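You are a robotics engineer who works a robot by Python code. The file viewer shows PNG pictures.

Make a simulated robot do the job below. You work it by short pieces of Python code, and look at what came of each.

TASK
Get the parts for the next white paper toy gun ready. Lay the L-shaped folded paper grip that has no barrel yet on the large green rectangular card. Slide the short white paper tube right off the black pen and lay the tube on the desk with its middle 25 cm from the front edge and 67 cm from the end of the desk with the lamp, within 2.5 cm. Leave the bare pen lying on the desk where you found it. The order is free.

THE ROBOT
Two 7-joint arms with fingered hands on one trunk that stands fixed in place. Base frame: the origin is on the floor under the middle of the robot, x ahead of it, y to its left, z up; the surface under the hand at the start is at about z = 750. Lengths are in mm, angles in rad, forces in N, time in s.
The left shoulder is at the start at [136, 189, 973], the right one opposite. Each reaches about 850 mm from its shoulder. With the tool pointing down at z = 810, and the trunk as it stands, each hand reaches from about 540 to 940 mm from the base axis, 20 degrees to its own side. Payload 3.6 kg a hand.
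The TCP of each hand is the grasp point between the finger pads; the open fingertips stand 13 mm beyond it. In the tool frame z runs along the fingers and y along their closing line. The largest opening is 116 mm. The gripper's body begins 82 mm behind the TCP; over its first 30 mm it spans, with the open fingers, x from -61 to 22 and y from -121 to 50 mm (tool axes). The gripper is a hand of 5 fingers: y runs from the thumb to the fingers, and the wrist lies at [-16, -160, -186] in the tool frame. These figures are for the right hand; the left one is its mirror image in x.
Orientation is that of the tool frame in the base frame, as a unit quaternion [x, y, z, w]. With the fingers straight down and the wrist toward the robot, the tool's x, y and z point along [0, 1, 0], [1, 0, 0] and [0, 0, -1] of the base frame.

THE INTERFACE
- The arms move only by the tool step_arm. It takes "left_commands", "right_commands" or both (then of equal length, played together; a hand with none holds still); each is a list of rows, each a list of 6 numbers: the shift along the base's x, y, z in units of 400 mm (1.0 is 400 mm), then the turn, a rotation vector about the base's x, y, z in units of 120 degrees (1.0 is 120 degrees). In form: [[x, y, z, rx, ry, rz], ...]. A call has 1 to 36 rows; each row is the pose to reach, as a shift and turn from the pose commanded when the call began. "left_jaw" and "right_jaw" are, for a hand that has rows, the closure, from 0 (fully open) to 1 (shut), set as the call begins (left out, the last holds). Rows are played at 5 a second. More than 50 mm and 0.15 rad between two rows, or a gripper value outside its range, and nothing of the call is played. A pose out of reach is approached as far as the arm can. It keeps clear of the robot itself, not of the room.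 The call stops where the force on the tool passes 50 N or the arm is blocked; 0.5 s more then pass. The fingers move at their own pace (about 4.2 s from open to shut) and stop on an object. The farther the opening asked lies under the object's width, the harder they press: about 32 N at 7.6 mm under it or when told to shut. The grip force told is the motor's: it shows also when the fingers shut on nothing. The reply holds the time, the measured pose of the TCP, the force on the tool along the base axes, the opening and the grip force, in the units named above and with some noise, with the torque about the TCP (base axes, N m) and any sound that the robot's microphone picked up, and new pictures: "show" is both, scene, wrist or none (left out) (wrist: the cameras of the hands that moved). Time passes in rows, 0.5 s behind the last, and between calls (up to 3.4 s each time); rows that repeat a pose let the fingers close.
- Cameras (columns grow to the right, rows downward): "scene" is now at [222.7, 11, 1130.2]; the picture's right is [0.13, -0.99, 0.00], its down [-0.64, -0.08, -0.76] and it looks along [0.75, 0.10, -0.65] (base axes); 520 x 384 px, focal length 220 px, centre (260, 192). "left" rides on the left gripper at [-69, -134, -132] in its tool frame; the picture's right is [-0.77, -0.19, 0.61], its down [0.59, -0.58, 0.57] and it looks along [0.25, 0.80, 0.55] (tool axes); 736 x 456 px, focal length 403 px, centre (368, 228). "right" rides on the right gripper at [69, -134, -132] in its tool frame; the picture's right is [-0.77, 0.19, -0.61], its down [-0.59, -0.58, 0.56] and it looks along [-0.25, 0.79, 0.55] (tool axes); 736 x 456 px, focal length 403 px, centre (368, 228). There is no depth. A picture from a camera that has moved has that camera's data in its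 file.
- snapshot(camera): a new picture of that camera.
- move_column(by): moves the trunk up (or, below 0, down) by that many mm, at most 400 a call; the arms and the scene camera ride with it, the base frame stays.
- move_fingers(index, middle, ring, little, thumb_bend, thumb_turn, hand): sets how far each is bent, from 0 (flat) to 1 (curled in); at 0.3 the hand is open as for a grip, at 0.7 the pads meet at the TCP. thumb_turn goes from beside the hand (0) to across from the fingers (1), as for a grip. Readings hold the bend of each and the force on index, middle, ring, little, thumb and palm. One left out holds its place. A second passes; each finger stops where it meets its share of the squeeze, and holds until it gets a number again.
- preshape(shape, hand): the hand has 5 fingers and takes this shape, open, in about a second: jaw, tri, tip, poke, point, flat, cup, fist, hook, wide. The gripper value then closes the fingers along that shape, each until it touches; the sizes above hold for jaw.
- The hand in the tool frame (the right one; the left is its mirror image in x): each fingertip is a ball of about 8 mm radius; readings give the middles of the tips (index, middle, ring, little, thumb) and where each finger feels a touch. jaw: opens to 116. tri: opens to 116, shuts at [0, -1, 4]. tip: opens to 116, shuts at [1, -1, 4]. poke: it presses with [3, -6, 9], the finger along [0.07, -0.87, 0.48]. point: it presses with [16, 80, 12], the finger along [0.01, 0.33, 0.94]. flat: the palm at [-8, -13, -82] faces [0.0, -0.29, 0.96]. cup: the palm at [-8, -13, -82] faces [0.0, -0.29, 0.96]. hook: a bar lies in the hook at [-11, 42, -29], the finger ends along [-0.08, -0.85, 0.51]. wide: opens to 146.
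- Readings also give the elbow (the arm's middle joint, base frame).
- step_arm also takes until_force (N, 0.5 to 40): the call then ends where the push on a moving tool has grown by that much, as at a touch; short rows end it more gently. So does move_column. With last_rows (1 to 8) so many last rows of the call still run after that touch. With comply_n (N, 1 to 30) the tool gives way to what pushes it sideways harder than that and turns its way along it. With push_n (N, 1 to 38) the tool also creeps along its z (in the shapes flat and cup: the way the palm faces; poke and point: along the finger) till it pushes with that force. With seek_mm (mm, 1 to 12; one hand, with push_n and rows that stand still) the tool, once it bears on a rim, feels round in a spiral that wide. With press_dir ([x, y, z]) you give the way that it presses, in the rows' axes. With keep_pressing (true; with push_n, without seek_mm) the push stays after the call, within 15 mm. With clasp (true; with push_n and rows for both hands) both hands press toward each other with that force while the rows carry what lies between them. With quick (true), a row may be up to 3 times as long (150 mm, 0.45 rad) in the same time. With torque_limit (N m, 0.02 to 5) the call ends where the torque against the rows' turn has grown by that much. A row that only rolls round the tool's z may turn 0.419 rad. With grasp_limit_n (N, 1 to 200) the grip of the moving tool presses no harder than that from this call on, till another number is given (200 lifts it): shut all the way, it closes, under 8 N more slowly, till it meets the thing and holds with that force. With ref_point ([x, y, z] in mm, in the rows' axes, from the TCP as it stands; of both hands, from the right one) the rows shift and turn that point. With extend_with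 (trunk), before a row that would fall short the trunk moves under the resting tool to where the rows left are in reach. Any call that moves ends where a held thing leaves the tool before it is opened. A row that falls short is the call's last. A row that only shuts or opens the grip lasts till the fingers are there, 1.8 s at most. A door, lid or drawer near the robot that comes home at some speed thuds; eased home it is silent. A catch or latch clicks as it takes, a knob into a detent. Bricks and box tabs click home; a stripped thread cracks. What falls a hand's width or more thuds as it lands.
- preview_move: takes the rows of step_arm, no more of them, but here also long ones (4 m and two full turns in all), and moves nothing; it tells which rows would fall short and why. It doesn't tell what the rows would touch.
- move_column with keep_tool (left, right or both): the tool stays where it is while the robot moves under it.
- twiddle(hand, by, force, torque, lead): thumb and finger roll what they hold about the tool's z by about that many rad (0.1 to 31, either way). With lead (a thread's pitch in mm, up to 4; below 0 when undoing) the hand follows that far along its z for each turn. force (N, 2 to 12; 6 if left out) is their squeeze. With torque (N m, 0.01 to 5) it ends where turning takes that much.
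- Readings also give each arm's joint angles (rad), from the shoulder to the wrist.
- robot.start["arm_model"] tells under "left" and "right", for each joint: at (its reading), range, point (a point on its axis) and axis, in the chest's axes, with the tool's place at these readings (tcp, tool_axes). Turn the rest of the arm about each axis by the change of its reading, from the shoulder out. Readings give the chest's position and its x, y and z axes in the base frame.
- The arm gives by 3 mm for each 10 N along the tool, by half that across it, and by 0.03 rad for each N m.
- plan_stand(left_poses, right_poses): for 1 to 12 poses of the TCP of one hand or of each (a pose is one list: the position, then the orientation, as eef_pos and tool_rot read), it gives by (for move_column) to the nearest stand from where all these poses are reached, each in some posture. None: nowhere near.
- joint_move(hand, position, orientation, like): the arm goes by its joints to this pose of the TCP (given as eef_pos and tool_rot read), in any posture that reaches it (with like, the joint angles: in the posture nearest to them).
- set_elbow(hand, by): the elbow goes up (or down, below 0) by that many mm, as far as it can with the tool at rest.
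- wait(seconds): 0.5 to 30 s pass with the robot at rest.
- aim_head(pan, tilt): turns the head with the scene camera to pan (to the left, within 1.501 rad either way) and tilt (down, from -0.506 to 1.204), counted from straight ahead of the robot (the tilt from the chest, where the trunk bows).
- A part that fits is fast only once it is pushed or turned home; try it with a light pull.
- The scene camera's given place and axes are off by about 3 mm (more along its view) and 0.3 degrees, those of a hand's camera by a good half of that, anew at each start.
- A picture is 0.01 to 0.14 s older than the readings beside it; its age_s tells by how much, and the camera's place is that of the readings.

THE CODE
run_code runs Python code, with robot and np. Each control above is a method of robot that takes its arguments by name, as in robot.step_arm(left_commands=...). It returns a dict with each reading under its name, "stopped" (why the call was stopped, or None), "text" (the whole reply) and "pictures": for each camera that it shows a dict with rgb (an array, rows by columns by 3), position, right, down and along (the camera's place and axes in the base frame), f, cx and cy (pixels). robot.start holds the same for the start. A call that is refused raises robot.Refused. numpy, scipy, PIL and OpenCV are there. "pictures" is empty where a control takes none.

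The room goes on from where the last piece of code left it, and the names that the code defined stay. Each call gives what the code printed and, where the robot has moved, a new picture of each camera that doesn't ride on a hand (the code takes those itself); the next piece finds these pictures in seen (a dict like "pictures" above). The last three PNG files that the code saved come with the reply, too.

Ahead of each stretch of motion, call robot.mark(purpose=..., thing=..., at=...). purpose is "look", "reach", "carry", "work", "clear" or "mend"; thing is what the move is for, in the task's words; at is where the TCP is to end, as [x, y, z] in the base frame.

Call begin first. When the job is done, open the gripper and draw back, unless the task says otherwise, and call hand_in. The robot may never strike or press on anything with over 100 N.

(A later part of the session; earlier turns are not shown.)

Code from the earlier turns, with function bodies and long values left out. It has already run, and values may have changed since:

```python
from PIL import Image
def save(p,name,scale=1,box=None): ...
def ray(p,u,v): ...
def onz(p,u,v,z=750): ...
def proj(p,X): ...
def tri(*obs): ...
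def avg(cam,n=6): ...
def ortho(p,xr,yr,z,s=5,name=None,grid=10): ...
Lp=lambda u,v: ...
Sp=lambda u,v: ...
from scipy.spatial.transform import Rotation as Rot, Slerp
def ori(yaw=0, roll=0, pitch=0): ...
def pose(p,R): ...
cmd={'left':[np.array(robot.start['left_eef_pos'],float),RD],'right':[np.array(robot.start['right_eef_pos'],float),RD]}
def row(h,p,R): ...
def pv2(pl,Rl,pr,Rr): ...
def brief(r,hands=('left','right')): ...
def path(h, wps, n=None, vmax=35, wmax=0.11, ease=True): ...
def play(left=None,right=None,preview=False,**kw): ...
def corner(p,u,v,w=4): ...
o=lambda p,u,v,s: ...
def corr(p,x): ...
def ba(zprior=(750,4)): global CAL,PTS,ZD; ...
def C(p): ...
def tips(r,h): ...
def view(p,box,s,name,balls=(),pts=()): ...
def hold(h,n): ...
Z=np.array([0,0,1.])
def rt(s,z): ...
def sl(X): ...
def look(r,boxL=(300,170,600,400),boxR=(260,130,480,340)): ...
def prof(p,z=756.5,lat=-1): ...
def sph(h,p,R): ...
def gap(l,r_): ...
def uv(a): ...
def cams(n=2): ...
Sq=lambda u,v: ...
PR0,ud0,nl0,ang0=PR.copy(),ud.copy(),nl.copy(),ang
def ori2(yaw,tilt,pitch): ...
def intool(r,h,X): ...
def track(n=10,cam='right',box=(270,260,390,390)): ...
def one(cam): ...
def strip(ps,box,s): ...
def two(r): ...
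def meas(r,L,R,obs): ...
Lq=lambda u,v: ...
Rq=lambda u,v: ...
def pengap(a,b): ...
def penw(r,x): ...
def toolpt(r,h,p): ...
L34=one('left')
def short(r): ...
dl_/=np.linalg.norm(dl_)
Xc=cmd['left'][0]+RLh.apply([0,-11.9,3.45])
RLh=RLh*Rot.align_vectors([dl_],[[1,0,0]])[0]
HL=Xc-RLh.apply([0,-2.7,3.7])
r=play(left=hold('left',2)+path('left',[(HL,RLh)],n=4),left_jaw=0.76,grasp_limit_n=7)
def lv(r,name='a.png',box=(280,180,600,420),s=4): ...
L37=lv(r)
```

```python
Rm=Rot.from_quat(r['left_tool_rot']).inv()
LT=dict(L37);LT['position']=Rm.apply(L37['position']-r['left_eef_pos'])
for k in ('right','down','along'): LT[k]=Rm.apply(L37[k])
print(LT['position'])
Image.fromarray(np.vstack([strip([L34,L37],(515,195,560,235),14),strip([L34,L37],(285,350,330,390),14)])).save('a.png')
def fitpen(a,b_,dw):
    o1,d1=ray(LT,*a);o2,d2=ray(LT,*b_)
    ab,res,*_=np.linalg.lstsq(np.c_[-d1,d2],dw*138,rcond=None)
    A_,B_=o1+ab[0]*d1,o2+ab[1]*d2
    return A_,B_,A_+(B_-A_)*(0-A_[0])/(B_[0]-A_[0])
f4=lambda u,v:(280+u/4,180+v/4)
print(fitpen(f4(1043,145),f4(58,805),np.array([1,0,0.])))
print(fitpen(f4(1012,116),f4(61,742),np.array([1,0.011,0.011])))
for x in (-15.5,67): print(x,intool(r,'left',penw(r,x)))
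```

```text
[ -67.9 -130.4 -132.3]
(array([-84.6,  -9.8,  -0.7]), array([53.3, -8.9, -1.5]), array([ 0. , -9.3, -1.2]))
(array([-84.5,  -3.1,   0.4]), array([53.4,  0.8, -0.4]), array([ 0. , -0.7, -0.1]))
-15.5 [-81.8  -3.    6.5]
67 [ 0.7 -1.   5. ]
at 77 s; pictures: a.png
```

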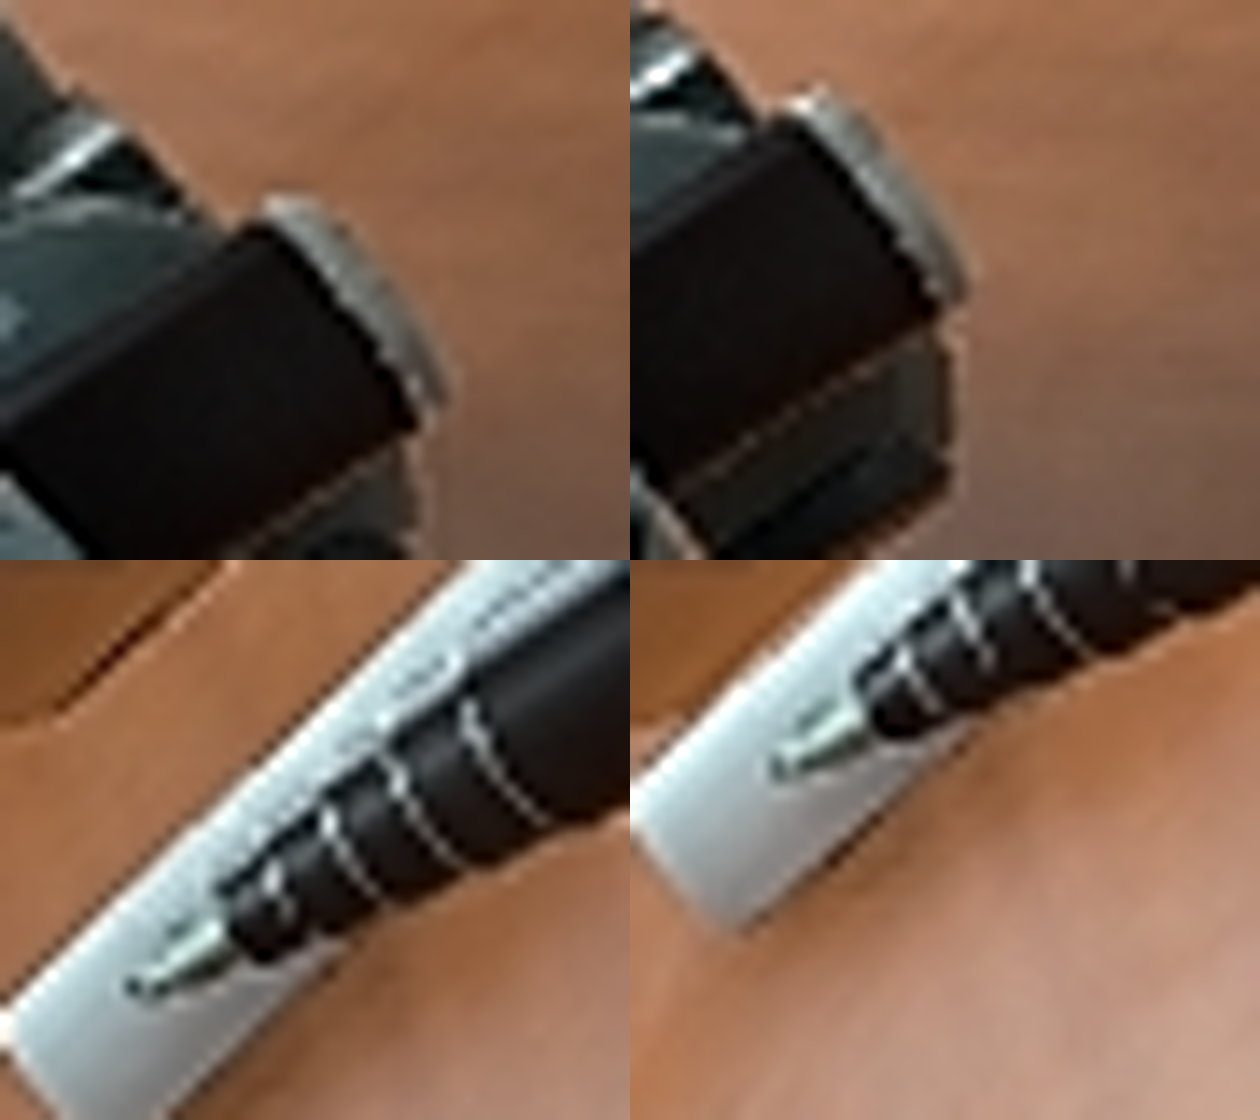

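```python
dl_=np.array([1,0.02,-0.003]);dl_/=np.linalg.norm(dl_)
Xc=cmd['left'][0]+RLh.apply([0,-1.4,2.7]); uw=RLh.apply(dl_)
RLh=RLh*Rot.align_vectors([dl_],[[1,0,0]])[0]
HL=Xc-RLh.apply([0,-2.5,4.0])
robot.mark(purpose='reach',thing='short white paper tube',at=HL.round(0).tolist())
r=play(left=[(HL,RLh)]*7,left_jaw=1.0,grasp_limit_n=7); short(r); print(r['left_opening'],r['left_finger_force'])
L38=lv(r)
```

```text
t 79.3 None
  left [574.8, 100.9, 792.2] F [0.3, 0.0, -0.1] [0.25, -0.35, -0.11] bend [0.7, 0.7, 0.99, 1.0, 0.67, 1.0] ff [4.6, 2.6, 0.0, 0.0, 6.5, 0.1] 
     tips [[-9.3, 6.3, 5.0], [9.3, 7.0, 3.5], [-0.2, -14.4, 3.7]] touch [[-9.7, 1.3, 3.9], [9.4, 0.5, 3.2], None, None, [-0.1, -8.1, 2.4]]
  right [558.1, 35.0, 782.5] F [-1.5, -0.5, -0.1] [-0.21, 0.16, -0.17] bend [0.74, 0.73, 0.95, 0.96, 0.65, 1.0] ff [6.0, 2.0, 0.0, 0.0, 8.6, 0.0] 
     tips [[6.9, -2.4, -0.2], [-10.8, 0.3, 0.7], [1.6, -19.3, 4.7]] touch [[5.7, -7.4, 0.1], [-11.0, -6.0, 1.7], None, None, [1.2, -14.2, 2.7]]
3.7 6.9
at 79 s; pictures: scene, a.png
```

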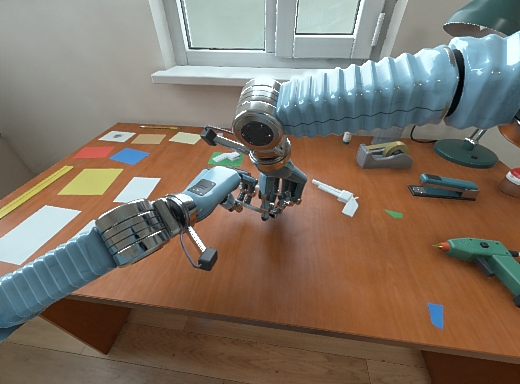

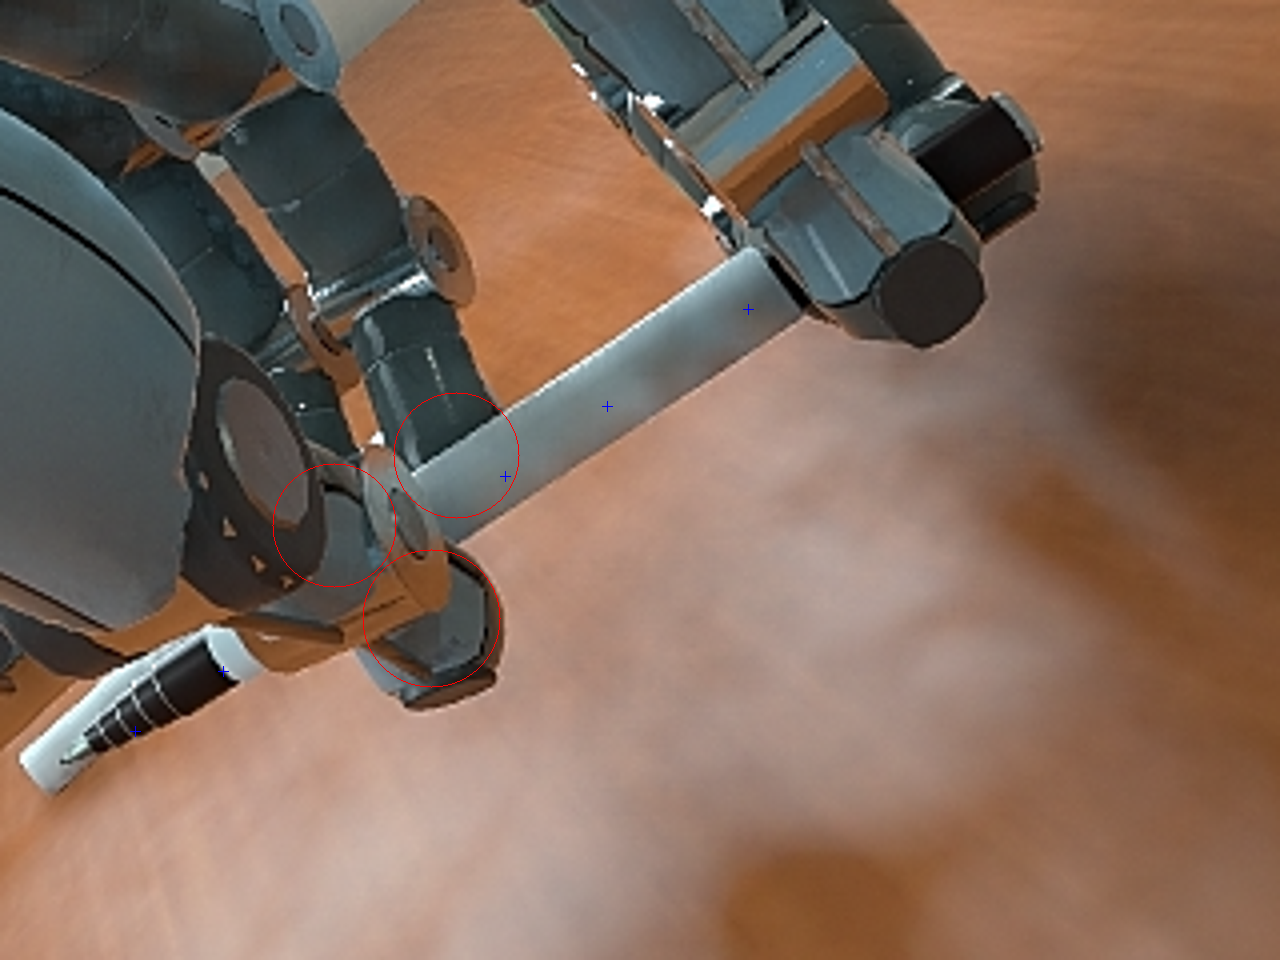

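```python
uw=RLh.apply([1,-0.006,0]); P5=cmd['left'][0].copy()
robot.mark(purpose='work',thing='short white paper tube',at=(P5+uw*125).round(0).tolist())
r=play(left=[(P5+uw*s,RLh) for s in (1.5,3,4.5,6)]); short(r)
L39=lv(r)
```

```text
t 80.5 None
  left [575.8, 107.4, 792.1] F [0.5, -0.9, -0.7] None bend [0.7, 0.7, 1.0, 1.0, 0.63, 1.0] ff [4.7, 2.7, 0.0, 0.0, 6.7, 0.0] 
     tips [[-9.3, 6.3, 5.0], [9.3, 7.0, 3.5], [-0.2, -14.4, 3.7]] touch [[-9.6, 1.2, 4.0], [8.9, 0.8, 2.7], None, None, [0.5, -7.8, 3.6]]
  right [558.1, 35.1, 782.6] F [-1.4, 1.3, 0.5] None bend [0.74, 0.73, 0.95, 0.96, 0.65, 1.0] ff [5.9, 2.1, 0.0, 0.1, 8.7, 0.0] 
     tips [[6.9, -2.4, -0.2], [-10.8, 0.3, 0.7], [1.6, -19.3, 4.7]] touch [[6.0, -7.3, 0.2], [-10.8, -5.5, 0.6], None, None, [1.7, -14.2, 2.2]]
at 81 s; pictures: scene, a.png
```

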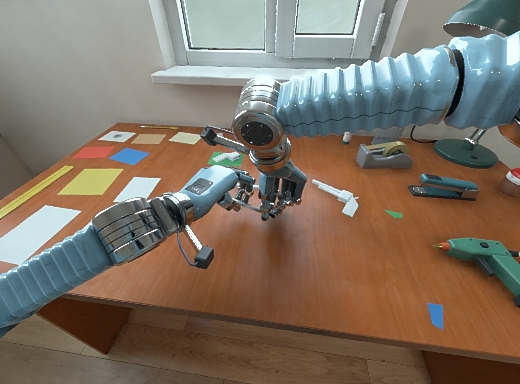

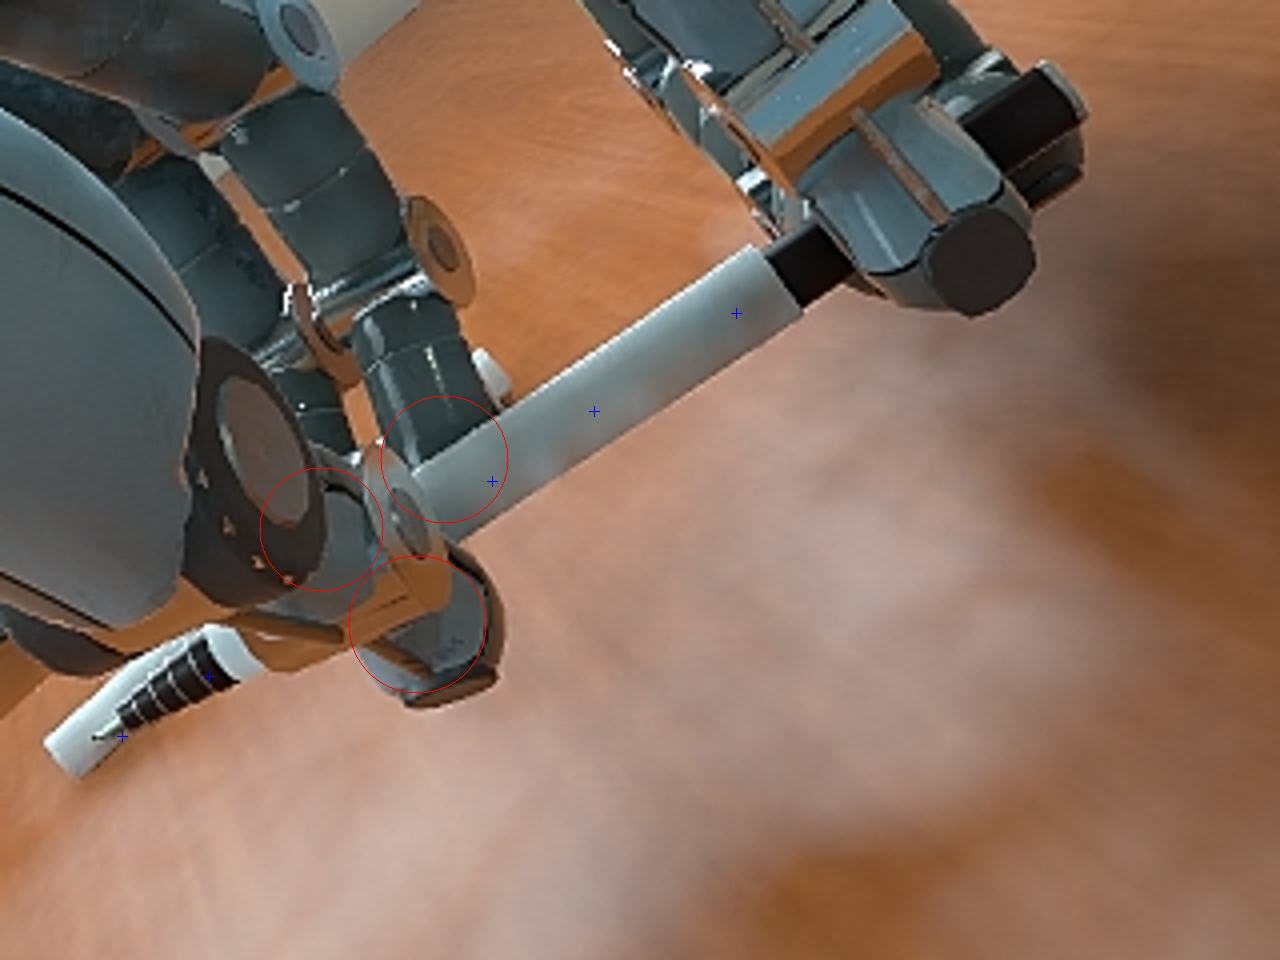

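```python
r=play(left=path('left',[(P5+uw*128,RLh)],n=14)); short(r)
L40,R40=one('left'),one('right')
view(L40,(200,0,736,456),2,'a.png');view(R40,(0,60,460,420),3,'b.png')
```

```text
t 83.8 None
  left [620.9, 219.7, 789.8] F [-0.2, -0.4, -0.7] None bend [0.7, 0.71, 1.0, 1.0, 0.66, 1.0] ff [3.7, 3.1, 0.0, 0.0, 6.4, 0.0] 
     tips [[-9.3, 5.9, 4.6], [10.0, 7.3, 2.5], [-0.5, -14.9, 3.8]] touch [[-9.1, 0.2, 3.2], [10.3, 0.2, 2.3], None, None, [-0.2, -8.6, 1.5]]
  right [558.0, 35.1, 782.9] F [-0.1, -0.5, 0.7] None bend [0.74, 0.73, 0.95, 0.96, 0.65, 1.0] ff [6.4, 1.8, 0.1, 0.0, 8.4, 0.0] 
     tips [[6.9, -2.4, -0.2], [-10.8, 0.3, 0.7], [1.6, -19.3, 4.7]] touch [[6.0, -6.5, -0.1], [-11.4, -6.3, -0.4], None, None, [1.0, -13.7, 1.2]]
at 84 s; pictures: scene, a.png, b.png
```

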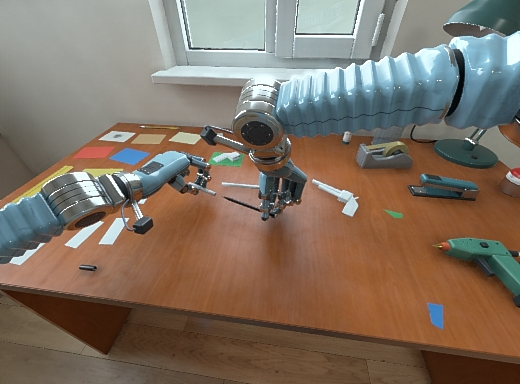

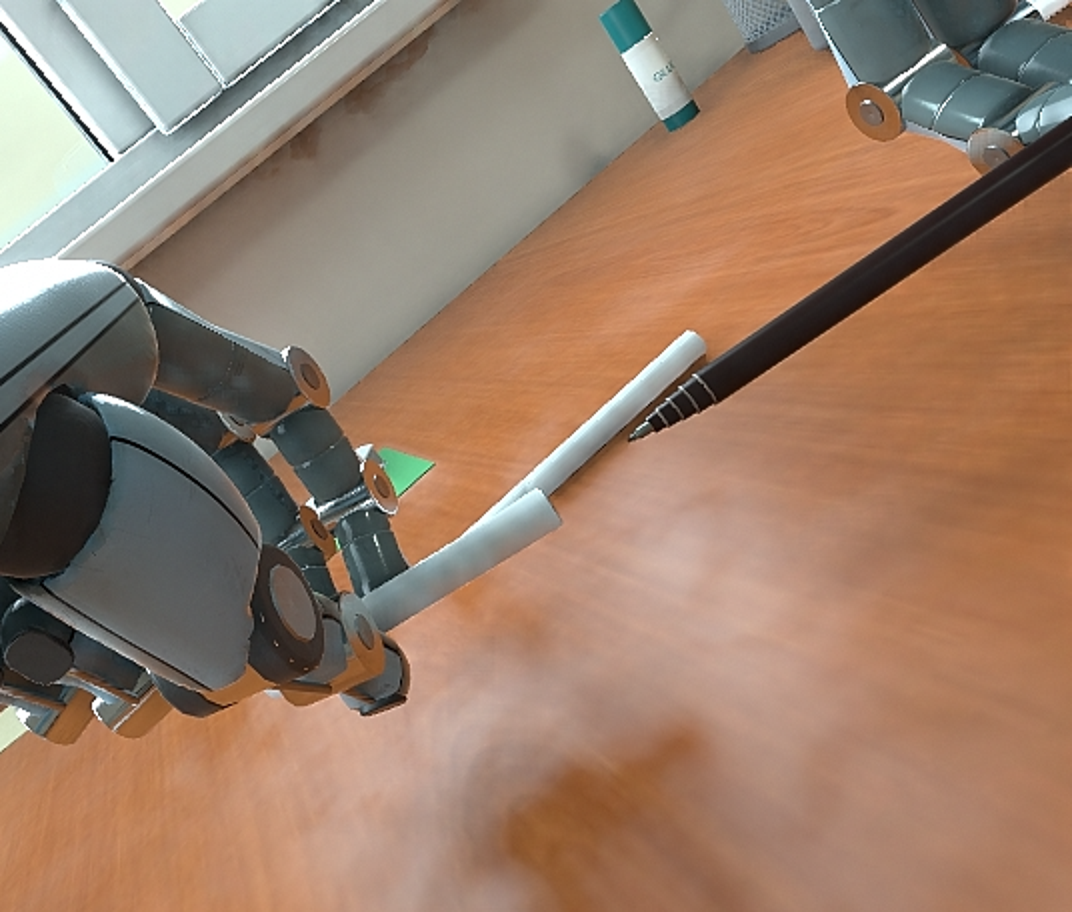

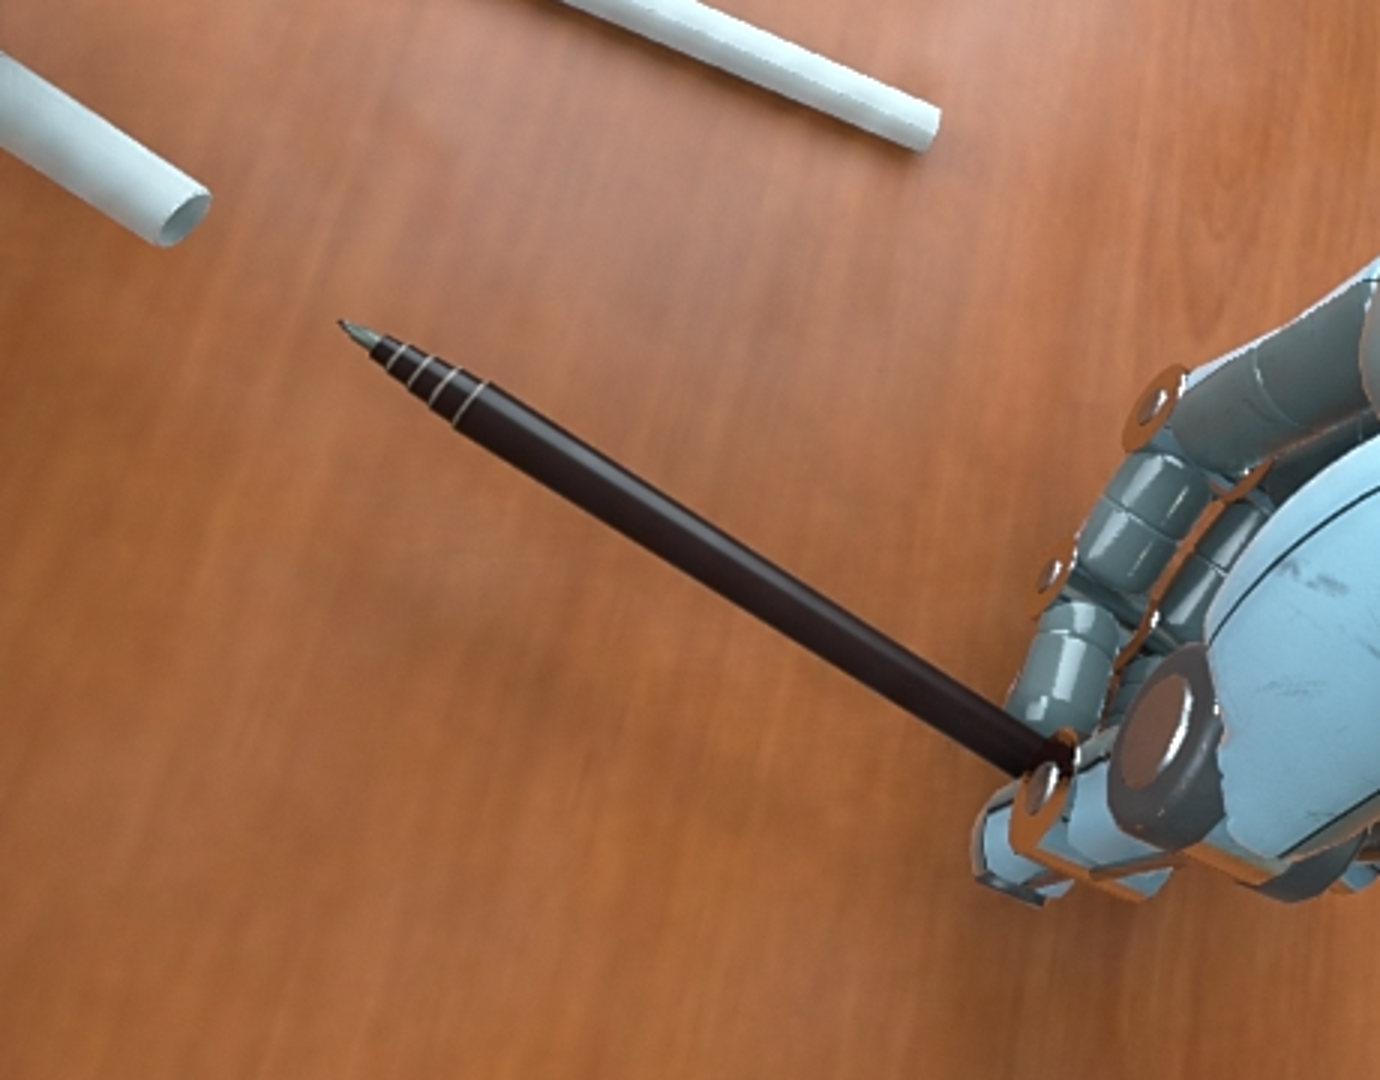

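```python
X,e=tri((L40,200+630/2,440/2),(R40,339/3,60+321/3)); print('tip',X,intool(r,'right',X),e)
Xt,e=tri((L40,200+549/2,507/2),(R40,186/3,60+218/3)); print('tube rear',intool(r,'left',Xt),e)
# direction from the right camera alone: ray to the point meets the plane y=const of the grip
oo,dd=ray(R40,339/3,60+321/3); a_=intool(r,'right',oo); b_=intool(r,'right',oo+dd)-a_; tp=a_+b_*(-12.5-a_[1])/b_[1]; print('tip in tool',tp)
dpen=np.array([1,-0.017,(tp[2]-0.0)/122]); dpen/=np.linalg.norm(dpen); print(dpen.tolist())
fix=Rot.align_vectors([[1,0,0]],[dpen])[0]
RRp=ori2(ang0-90,-2.5,9)*fix
TP=PR0+ud0*15.5+Z*759.5-RRp.apply([0,-10.5,1.0])
RLt=ori(-48); 
pr=path('right',[(TP+Z*24+[14,-4,0],RRp),(TP+Z*8,RRp)],n=10)
pl=path('left',[(np.array([622,212,797.]),RLt)],n=8); pl+=[pl[-1]]*2
g=[gap(a,b)[0] for a,b in zip(pl,pr)];print(g,gap(pl[-1],(TP,RRp)))
t=play(left=pl+[pl[-1]],right=pr+[(TP,RRp)],preview=True)
if t['text'].startswith('every') and min(g)>15:
    robot.mark(purpose='carry',thing='black pen',at=TP.round(0).tolist())
    r=play(left=pl,right=pr,grasp_limit_n=5); short(r)
    L41,R41=one('left'),one('right')
    view(L41,(200,0,736,456),2,'a.png');view(R41,(0,60,460,420),3,'b.png',[],[PR0+ud0*s+Z*755 for s in (0,28,110,137.5)])
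```

```text
tip [589.  151.2 790. ] [119.  -17.7  -2.3] [array([-3.3,  0.8]), array([2.7, 3. ])]
tube rear [-53.5  -4.9   2.9] [array([-2. ,  0.4]), array([2., 2.])]
tip in tool [122.6 -12.5   3. ]
[0.9995457042362095, -0.016992276972015562, 0.024892723158516702]
[97.9, 94.9, 81.0, 65.6, 52.4, 43.7, 40.4, 41.3, 42.4, 44.0] (45.2, (2, 2))
every row is in reach
left fingertips at the last pose, as now bent (base frame): [[619.0, 201.0, 790.0], [634.0, 213.0, 792.0], [625.0, 247.0, 860.0], [632.0, 257.0, 867.0], [612.0, 222.0, 791.0]]
right fingertips at the last pose, as now bent (base frame): [[486.0, 62.0, 757.0], [478.0, 45.0, 756.0], [456.0, 43.0, 812.0], [449.0, 34.0, 822.0], [467.0, 66.0, 755.0]]
t 86.3 None
  left [622.2, 212.0, 795.3] F [-0.4, -0.7, -1.0] None bend [0.7, 0.7, 1.0, 1.0, 0.66, 1.0] ff [3.4, 2.4, 0.0, 0.0, 5.5, 0.0] 
     tips [[-9.3, 5.9, 4.6], [9.9, 7.8, 4.3], [-0.5, -14.9, 3.8]] touch [[-8.1, 0.3, 3.1], [10.0, 0.5, 1.9], None, None, [0.0, -8.8, 1.7]]
  right [483.2, 54.0, 765.7] F [0.6, 0.4, 0.2] None bend [0.74, 0.73, 0.95, 0.96, 0.65, 1.0] ff [4.0, 1.4, 0.0, 0.1, 5.4, 0.0] 
     tips [[6.9, -2.4, -0.2], [-10.8, 0.3, 0.7], [0.6, -20.2, 5.3]] touch [[6.5, -6.2, -0.9], [-11.0, -5.7, 0.5], None, None, [0.1, -15.5, 0.7]]
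at 86 s; pictures: scene, a.png, b.png
```

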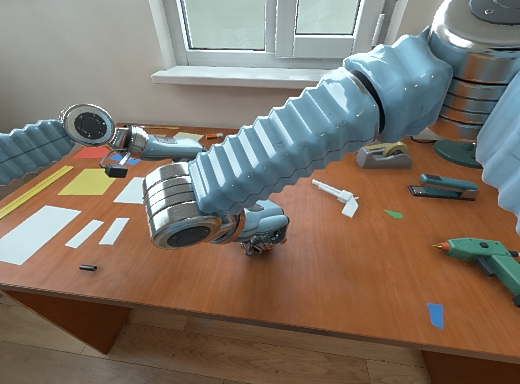

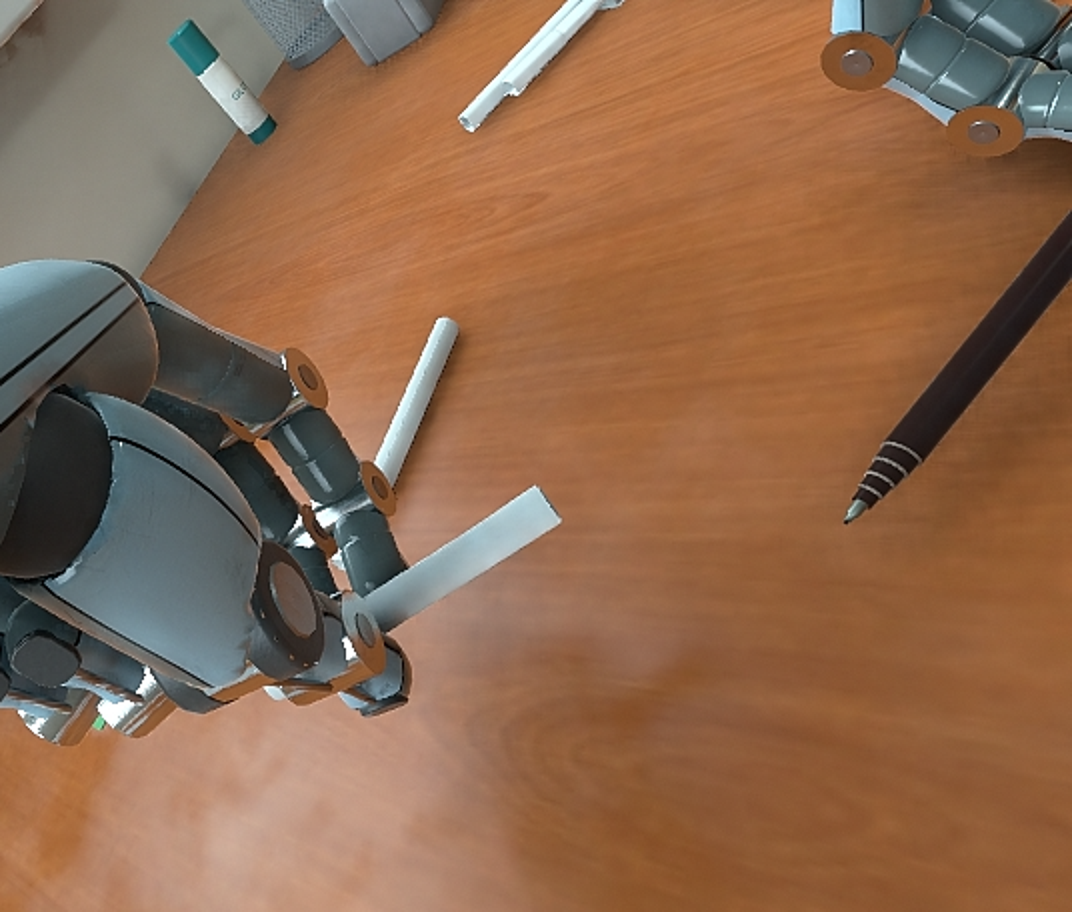

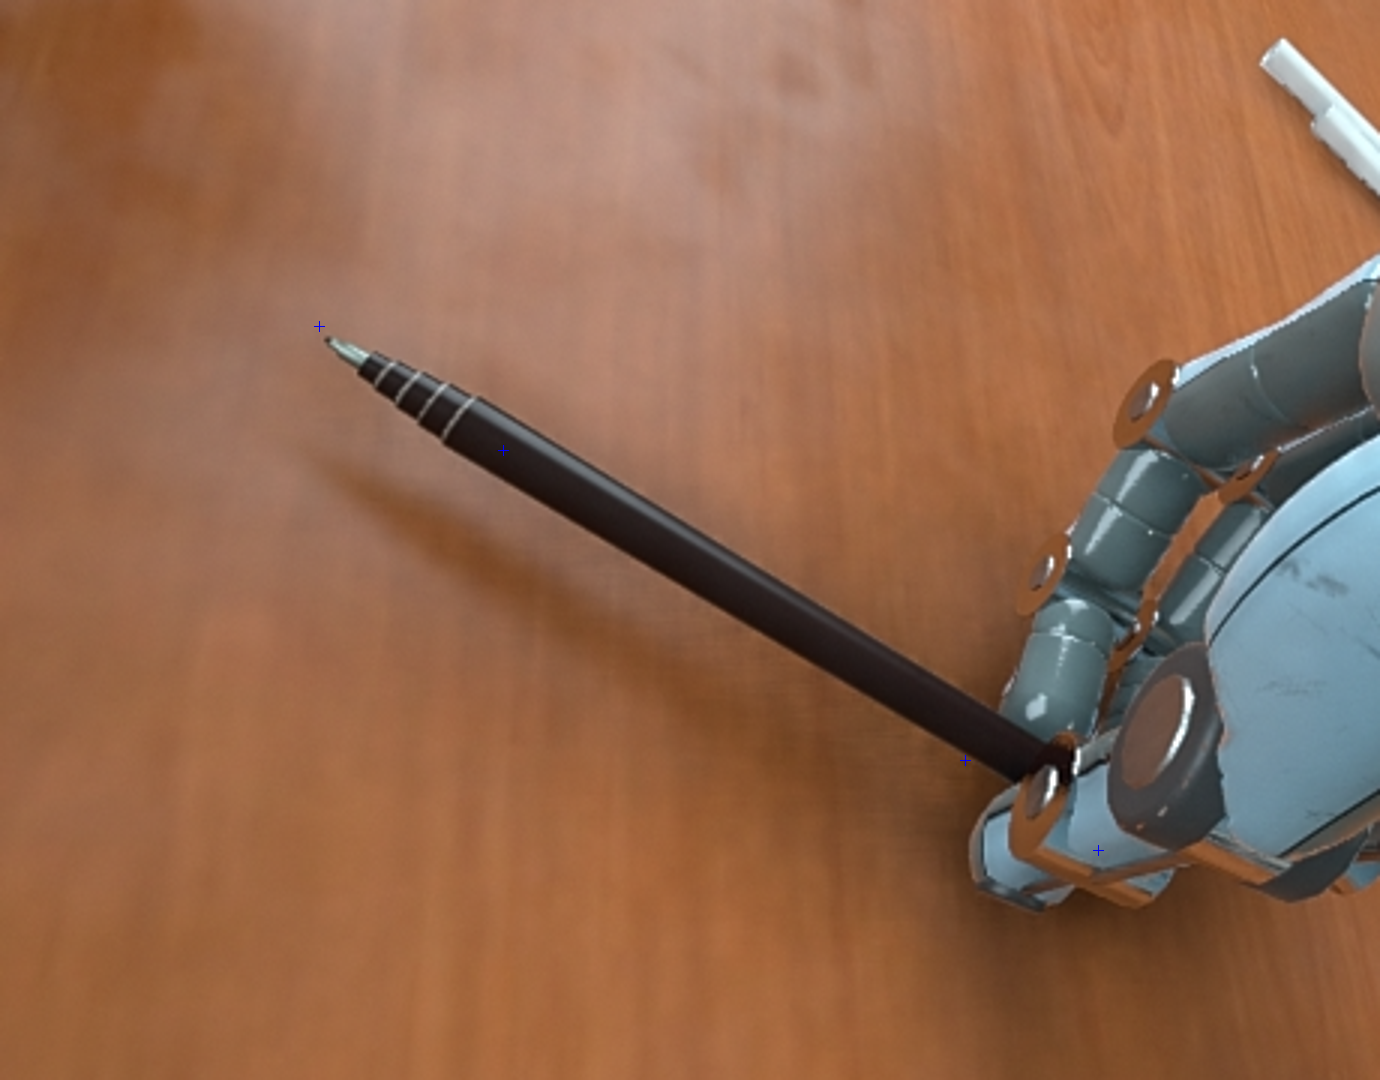

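```python
Xp=cmd['right'][0]+RRp.apply([0,-10.5,1.0])
RRq=ori2(ang0-90,-3.5,3)*fix
ps=[(Xp-Z*z-R_.apply([0,-10.5,1.0]),R_) for z,R_ in [(0.3,ori2(ang0-90,-3,6)*fix),(1,RRq),(2.5,RRq),(4,RRq),(5.5,RRq)]]
r=play(right=ps,until_force=2.0); short(r); cmd['right'][1]=RRq
robot.mark(purpose='clear',thing='black pen',at=[500,-190,850])
r=robot.move_fingers(index=0.68,middle=0.68,hand='right'); short(r)
L42,R42=one('left'),one('right')
view(L42,(200,0,736,456),2,'a.png',[],[PR0+ud0*s+Z*754.5 for s in (28,110,137.5)]);view(R42,(0,60,460,420),3,'b.png',[],[PR0+ud0*s+Z*754.5 for s in (0,28,110,137.5)])
```

```text
t 87.8 stopped in row 5 (right hand): the force on the tool changed by as much as was asked; the commanded pose now lies on the row's line, as far along as the tool got
  left [622.1, 211.8, 795.2] F [-0.2, 0.1, 0.8] None bend [0.7, 0.7, 1.0, 1.0, 0.66, 1.0] ff [3.3, 2.4, 0.0, 0.0, 5.4, 0.1] 
     tips [[-9.3, 5.9, 4.6], [9.9, 7.8, 4.3], [-0.5, -14.9, 3.8]] touch [[-10.1, 0.6, 3.4], [11.0, 1.1, 2.8], None, None, [0.3, -9.1, 2.5]]
  right [484.6, 55.0, 764.0] F [0.7, 0.1, 1.6] None bend [0.74, 0.73, 0.95, 0.96, 0.65, 1.0] ff [3.5, 1.8, 0.0, 0.0, 6.6, 0.0] 
     tips [[7.3, -1.9, -0.5], [-10.8, 0.3, 0.7], [1.3, -19.9, 6.0]] touch [[7.2, -7.1, 0.3], [-10.9, -5.9, 0.7], None, None, [2.1, -16.9, 3.5]]
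t 89.1 None
  left [622.2, 212.0, 795.3] F [-0.3, 0.4, 0.2] [0.0, -0.07, -0.07] bend [0.7, 0.7, 1.0, 1.0, 0.66, 1.0] ff [3.4, 2.4, 0.0, 0.1, 5.4, 0.1] 
     tips [[-9.3, 5.9, 4.6], [9.9, 7.8, 4.3], [-0.5, -14.9, 3.8]] touch [[-9.2, 0.0, 2.9], [10.8, 0.3, 2.5], None, None, [-0.3, -8.8, 1.6]]
  right [485.2, 56.7, 763.9] F [0.2, 1.2, 0.2] [-0.12, -0.01, 0.25] bend [0.7, 0.7, 0.95, 0.96, 0.66, 1.0] ff [0.1, 0.1, 0.1, 0.1, 0.0, 0.0] 
     tips [[8.9, 7.8, 3.2], [-11.1, 8.0, 4.1], [0.9, -17.4, 4.6]] touch None
at 89 s; pictures: scene, a.png, b.png
```

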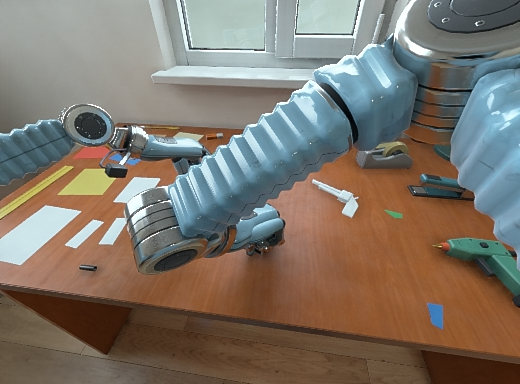

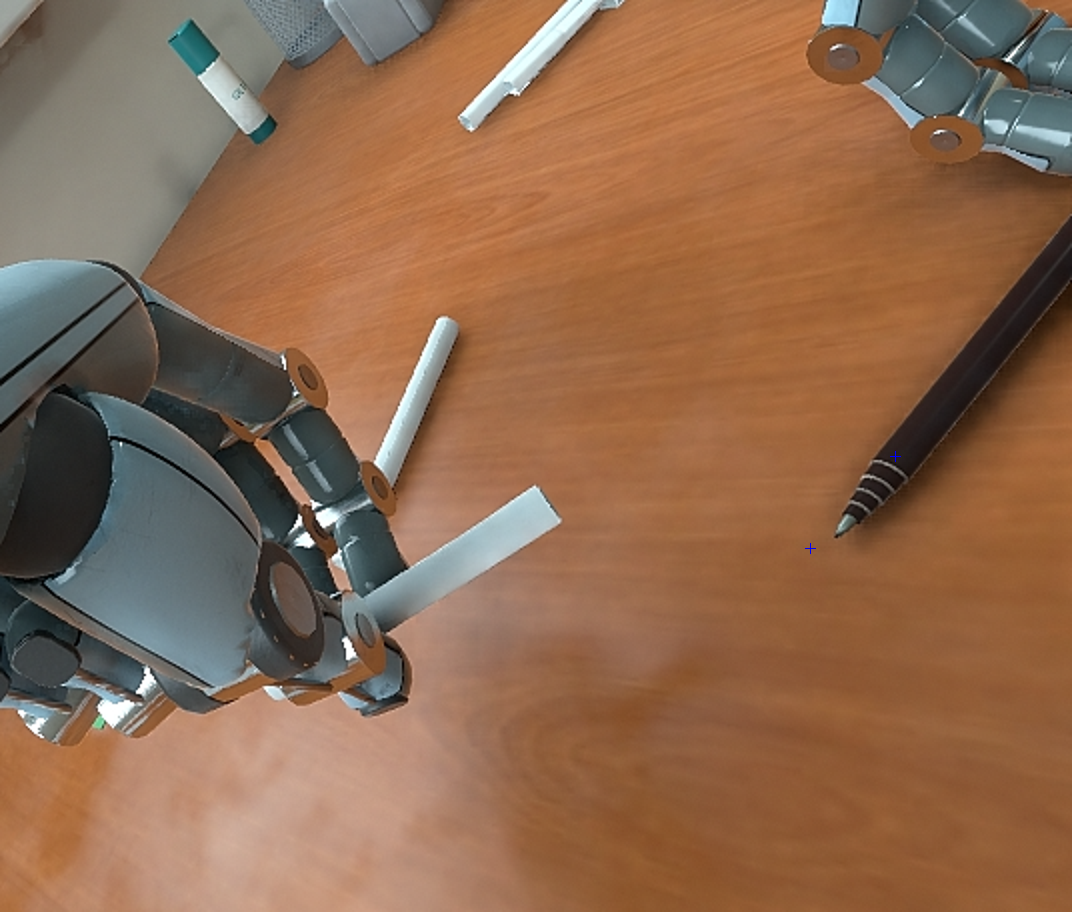

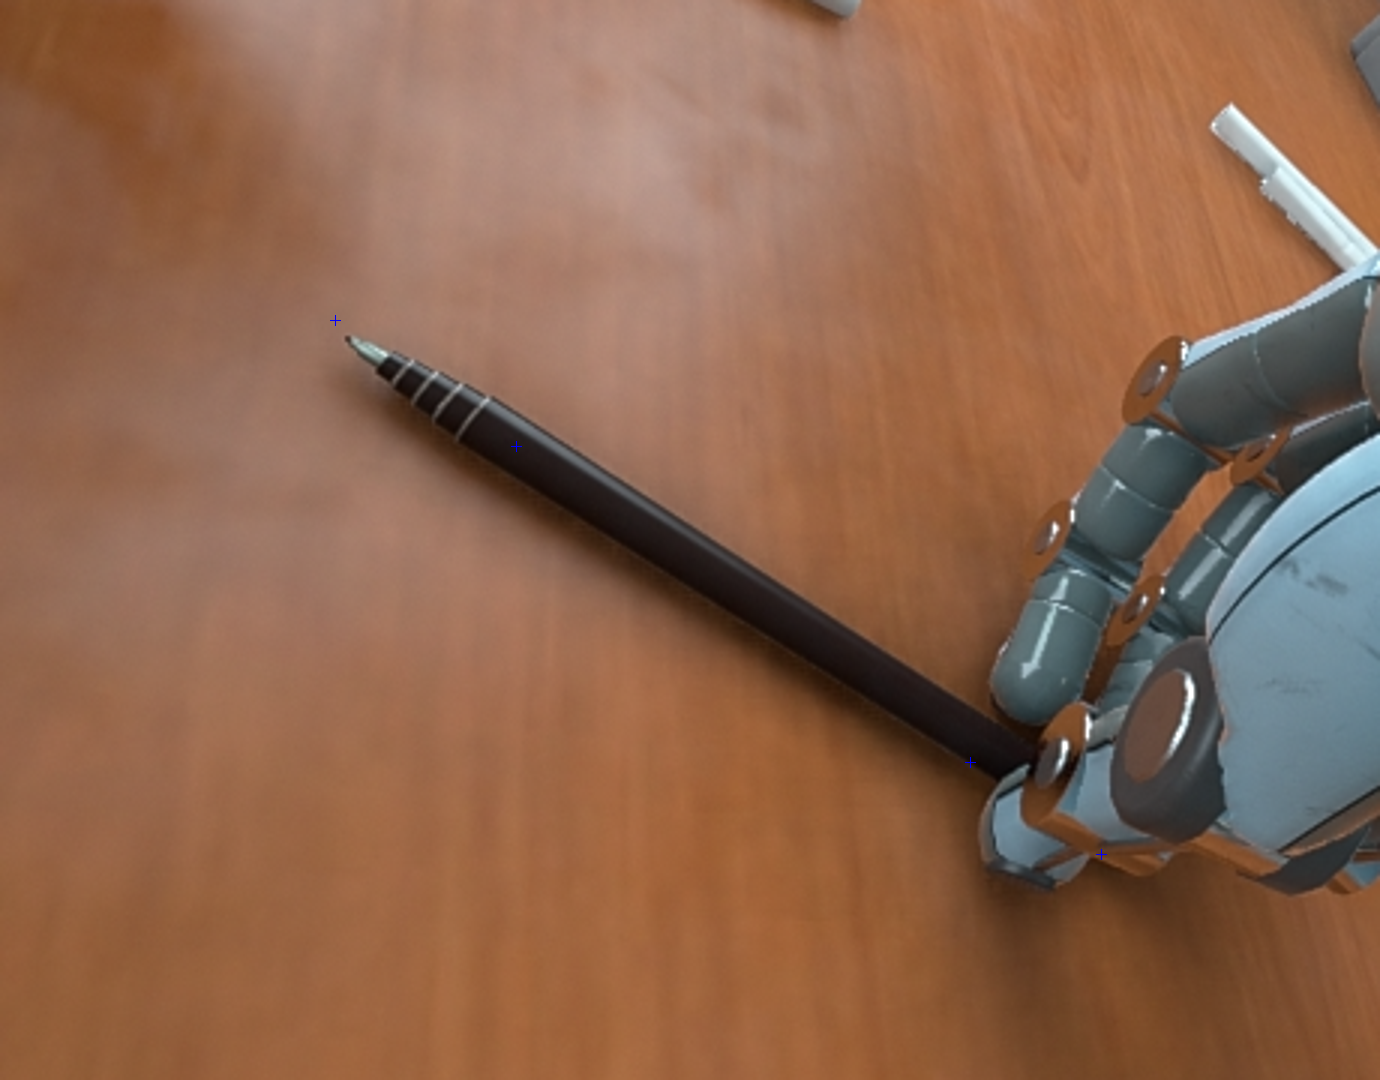

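```python
c=cmd['right'][0].copy()
up=[(c+Z*z+nl0*l,RRq) for z,l in [(3,-1),(9,-2),(20,-2)]]
sv=list(cmd['right']); cmd['right']=list(up[-1])
pr=up+path('right',[(c+[12,-40,60],ori(-18,0,8)),([520,-200,880],ori(25,0,0))],n=13); cmd['right']=sv
TGT=np.array([601.5,3.5,0]); TL=TGT+Z*762-RLt.apply([-13.5,-4,0])
pl=hold('left',6)+path('left',[([615,110,805],RLt),(TL+[2,15,30],RLt),(TL+Z*9,RLt)],n=13)
pr+=[pr[-1]]*(len(pl)-len(pr))
g=[gap(a,b)[0] for a,b in zip(pl,pr)];print(g,TL)
t=play(left=pl+[(TL,RLt)],right=pr+[pr[-1]],preview=True)
if t['text'].startswith('every') and min(g)>25:
    robot.mark(purpose='carry',thing='short white paper tube',at=TL.round(0).tolist())
    r=play(left=pl,right=pr); short(r)
    L43,R43,S43=cams(3)
    view(L43,(200,100,736,456),2,'a.png',[],[TGT+Z*755]);view(R43,(0,0,736,456),2,'b.png',[],[[x,-665.5,750] for x in range(351,1040,40)]+[[351.3,y,750] for y in range(-665,0,40)])
```

```text
[47.1, 45.9, 44.4, 55.1, 71.1, 92.5, 110.9, 135.6, 160.4, 172.0, 174.6, 175.8, 176.9, 177.2, 174.8, 170.2, 158.6, 155.0, 152.9] [614.2   9.6 762. ]
every row is in reach
left fingertips at the last pose, as now bent (base frame): [[612.0, -2.0, 755.0], [626.0, 10.0, 756.0], [616.0, 46.0, 824.0], [623.0, 55.0, 831.0], [604.0, 20.0, 756.0]]
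right fingertips at the last pose, as now bent (base frame): [[523.0, -189.0, 876.0], [531.0, -207.0, 876.0], [507.0, -235.0, 931.0], [509.0, -246.0, 940.0], [503.0, -207.0, 876.0]]
t 94.4 None
  left [614.1, 8.6, 769.3] F [0.3, -0.3, 0.0] None bend [0.7, 0.7, 1.0, 1.0, 0.66, 1.0] ff [3.4, 2.4, 0.0, 0.0, 5.4, 0.1] 
     tips [[-9.3, 5.9, 4.6], [9.9, 7.8, 4.3], [-0.5, -14.9, 3.8]] touch [[-9.2, 0.2, 2.6], [9.6, 1.3, 1.8], None, None, [-0.5, -9.1, 2.0]]
  right [519.5, -201.1, 879.3] F [-0.9, 0.2, 1.4] None bend [0.68, 0.68, 0.95, 0.96, 0.65, 1.0] ff [0.0, 0.0, 0.0, 0.0, 0.0, 0.0] 
     tips [[8.5, 10.8, 4.3], [-9.8, 9.6, 4.2], [0.9, -17.4, 4.6]] touch None
at 94 s; pictures: scene, a.png, b.png
```

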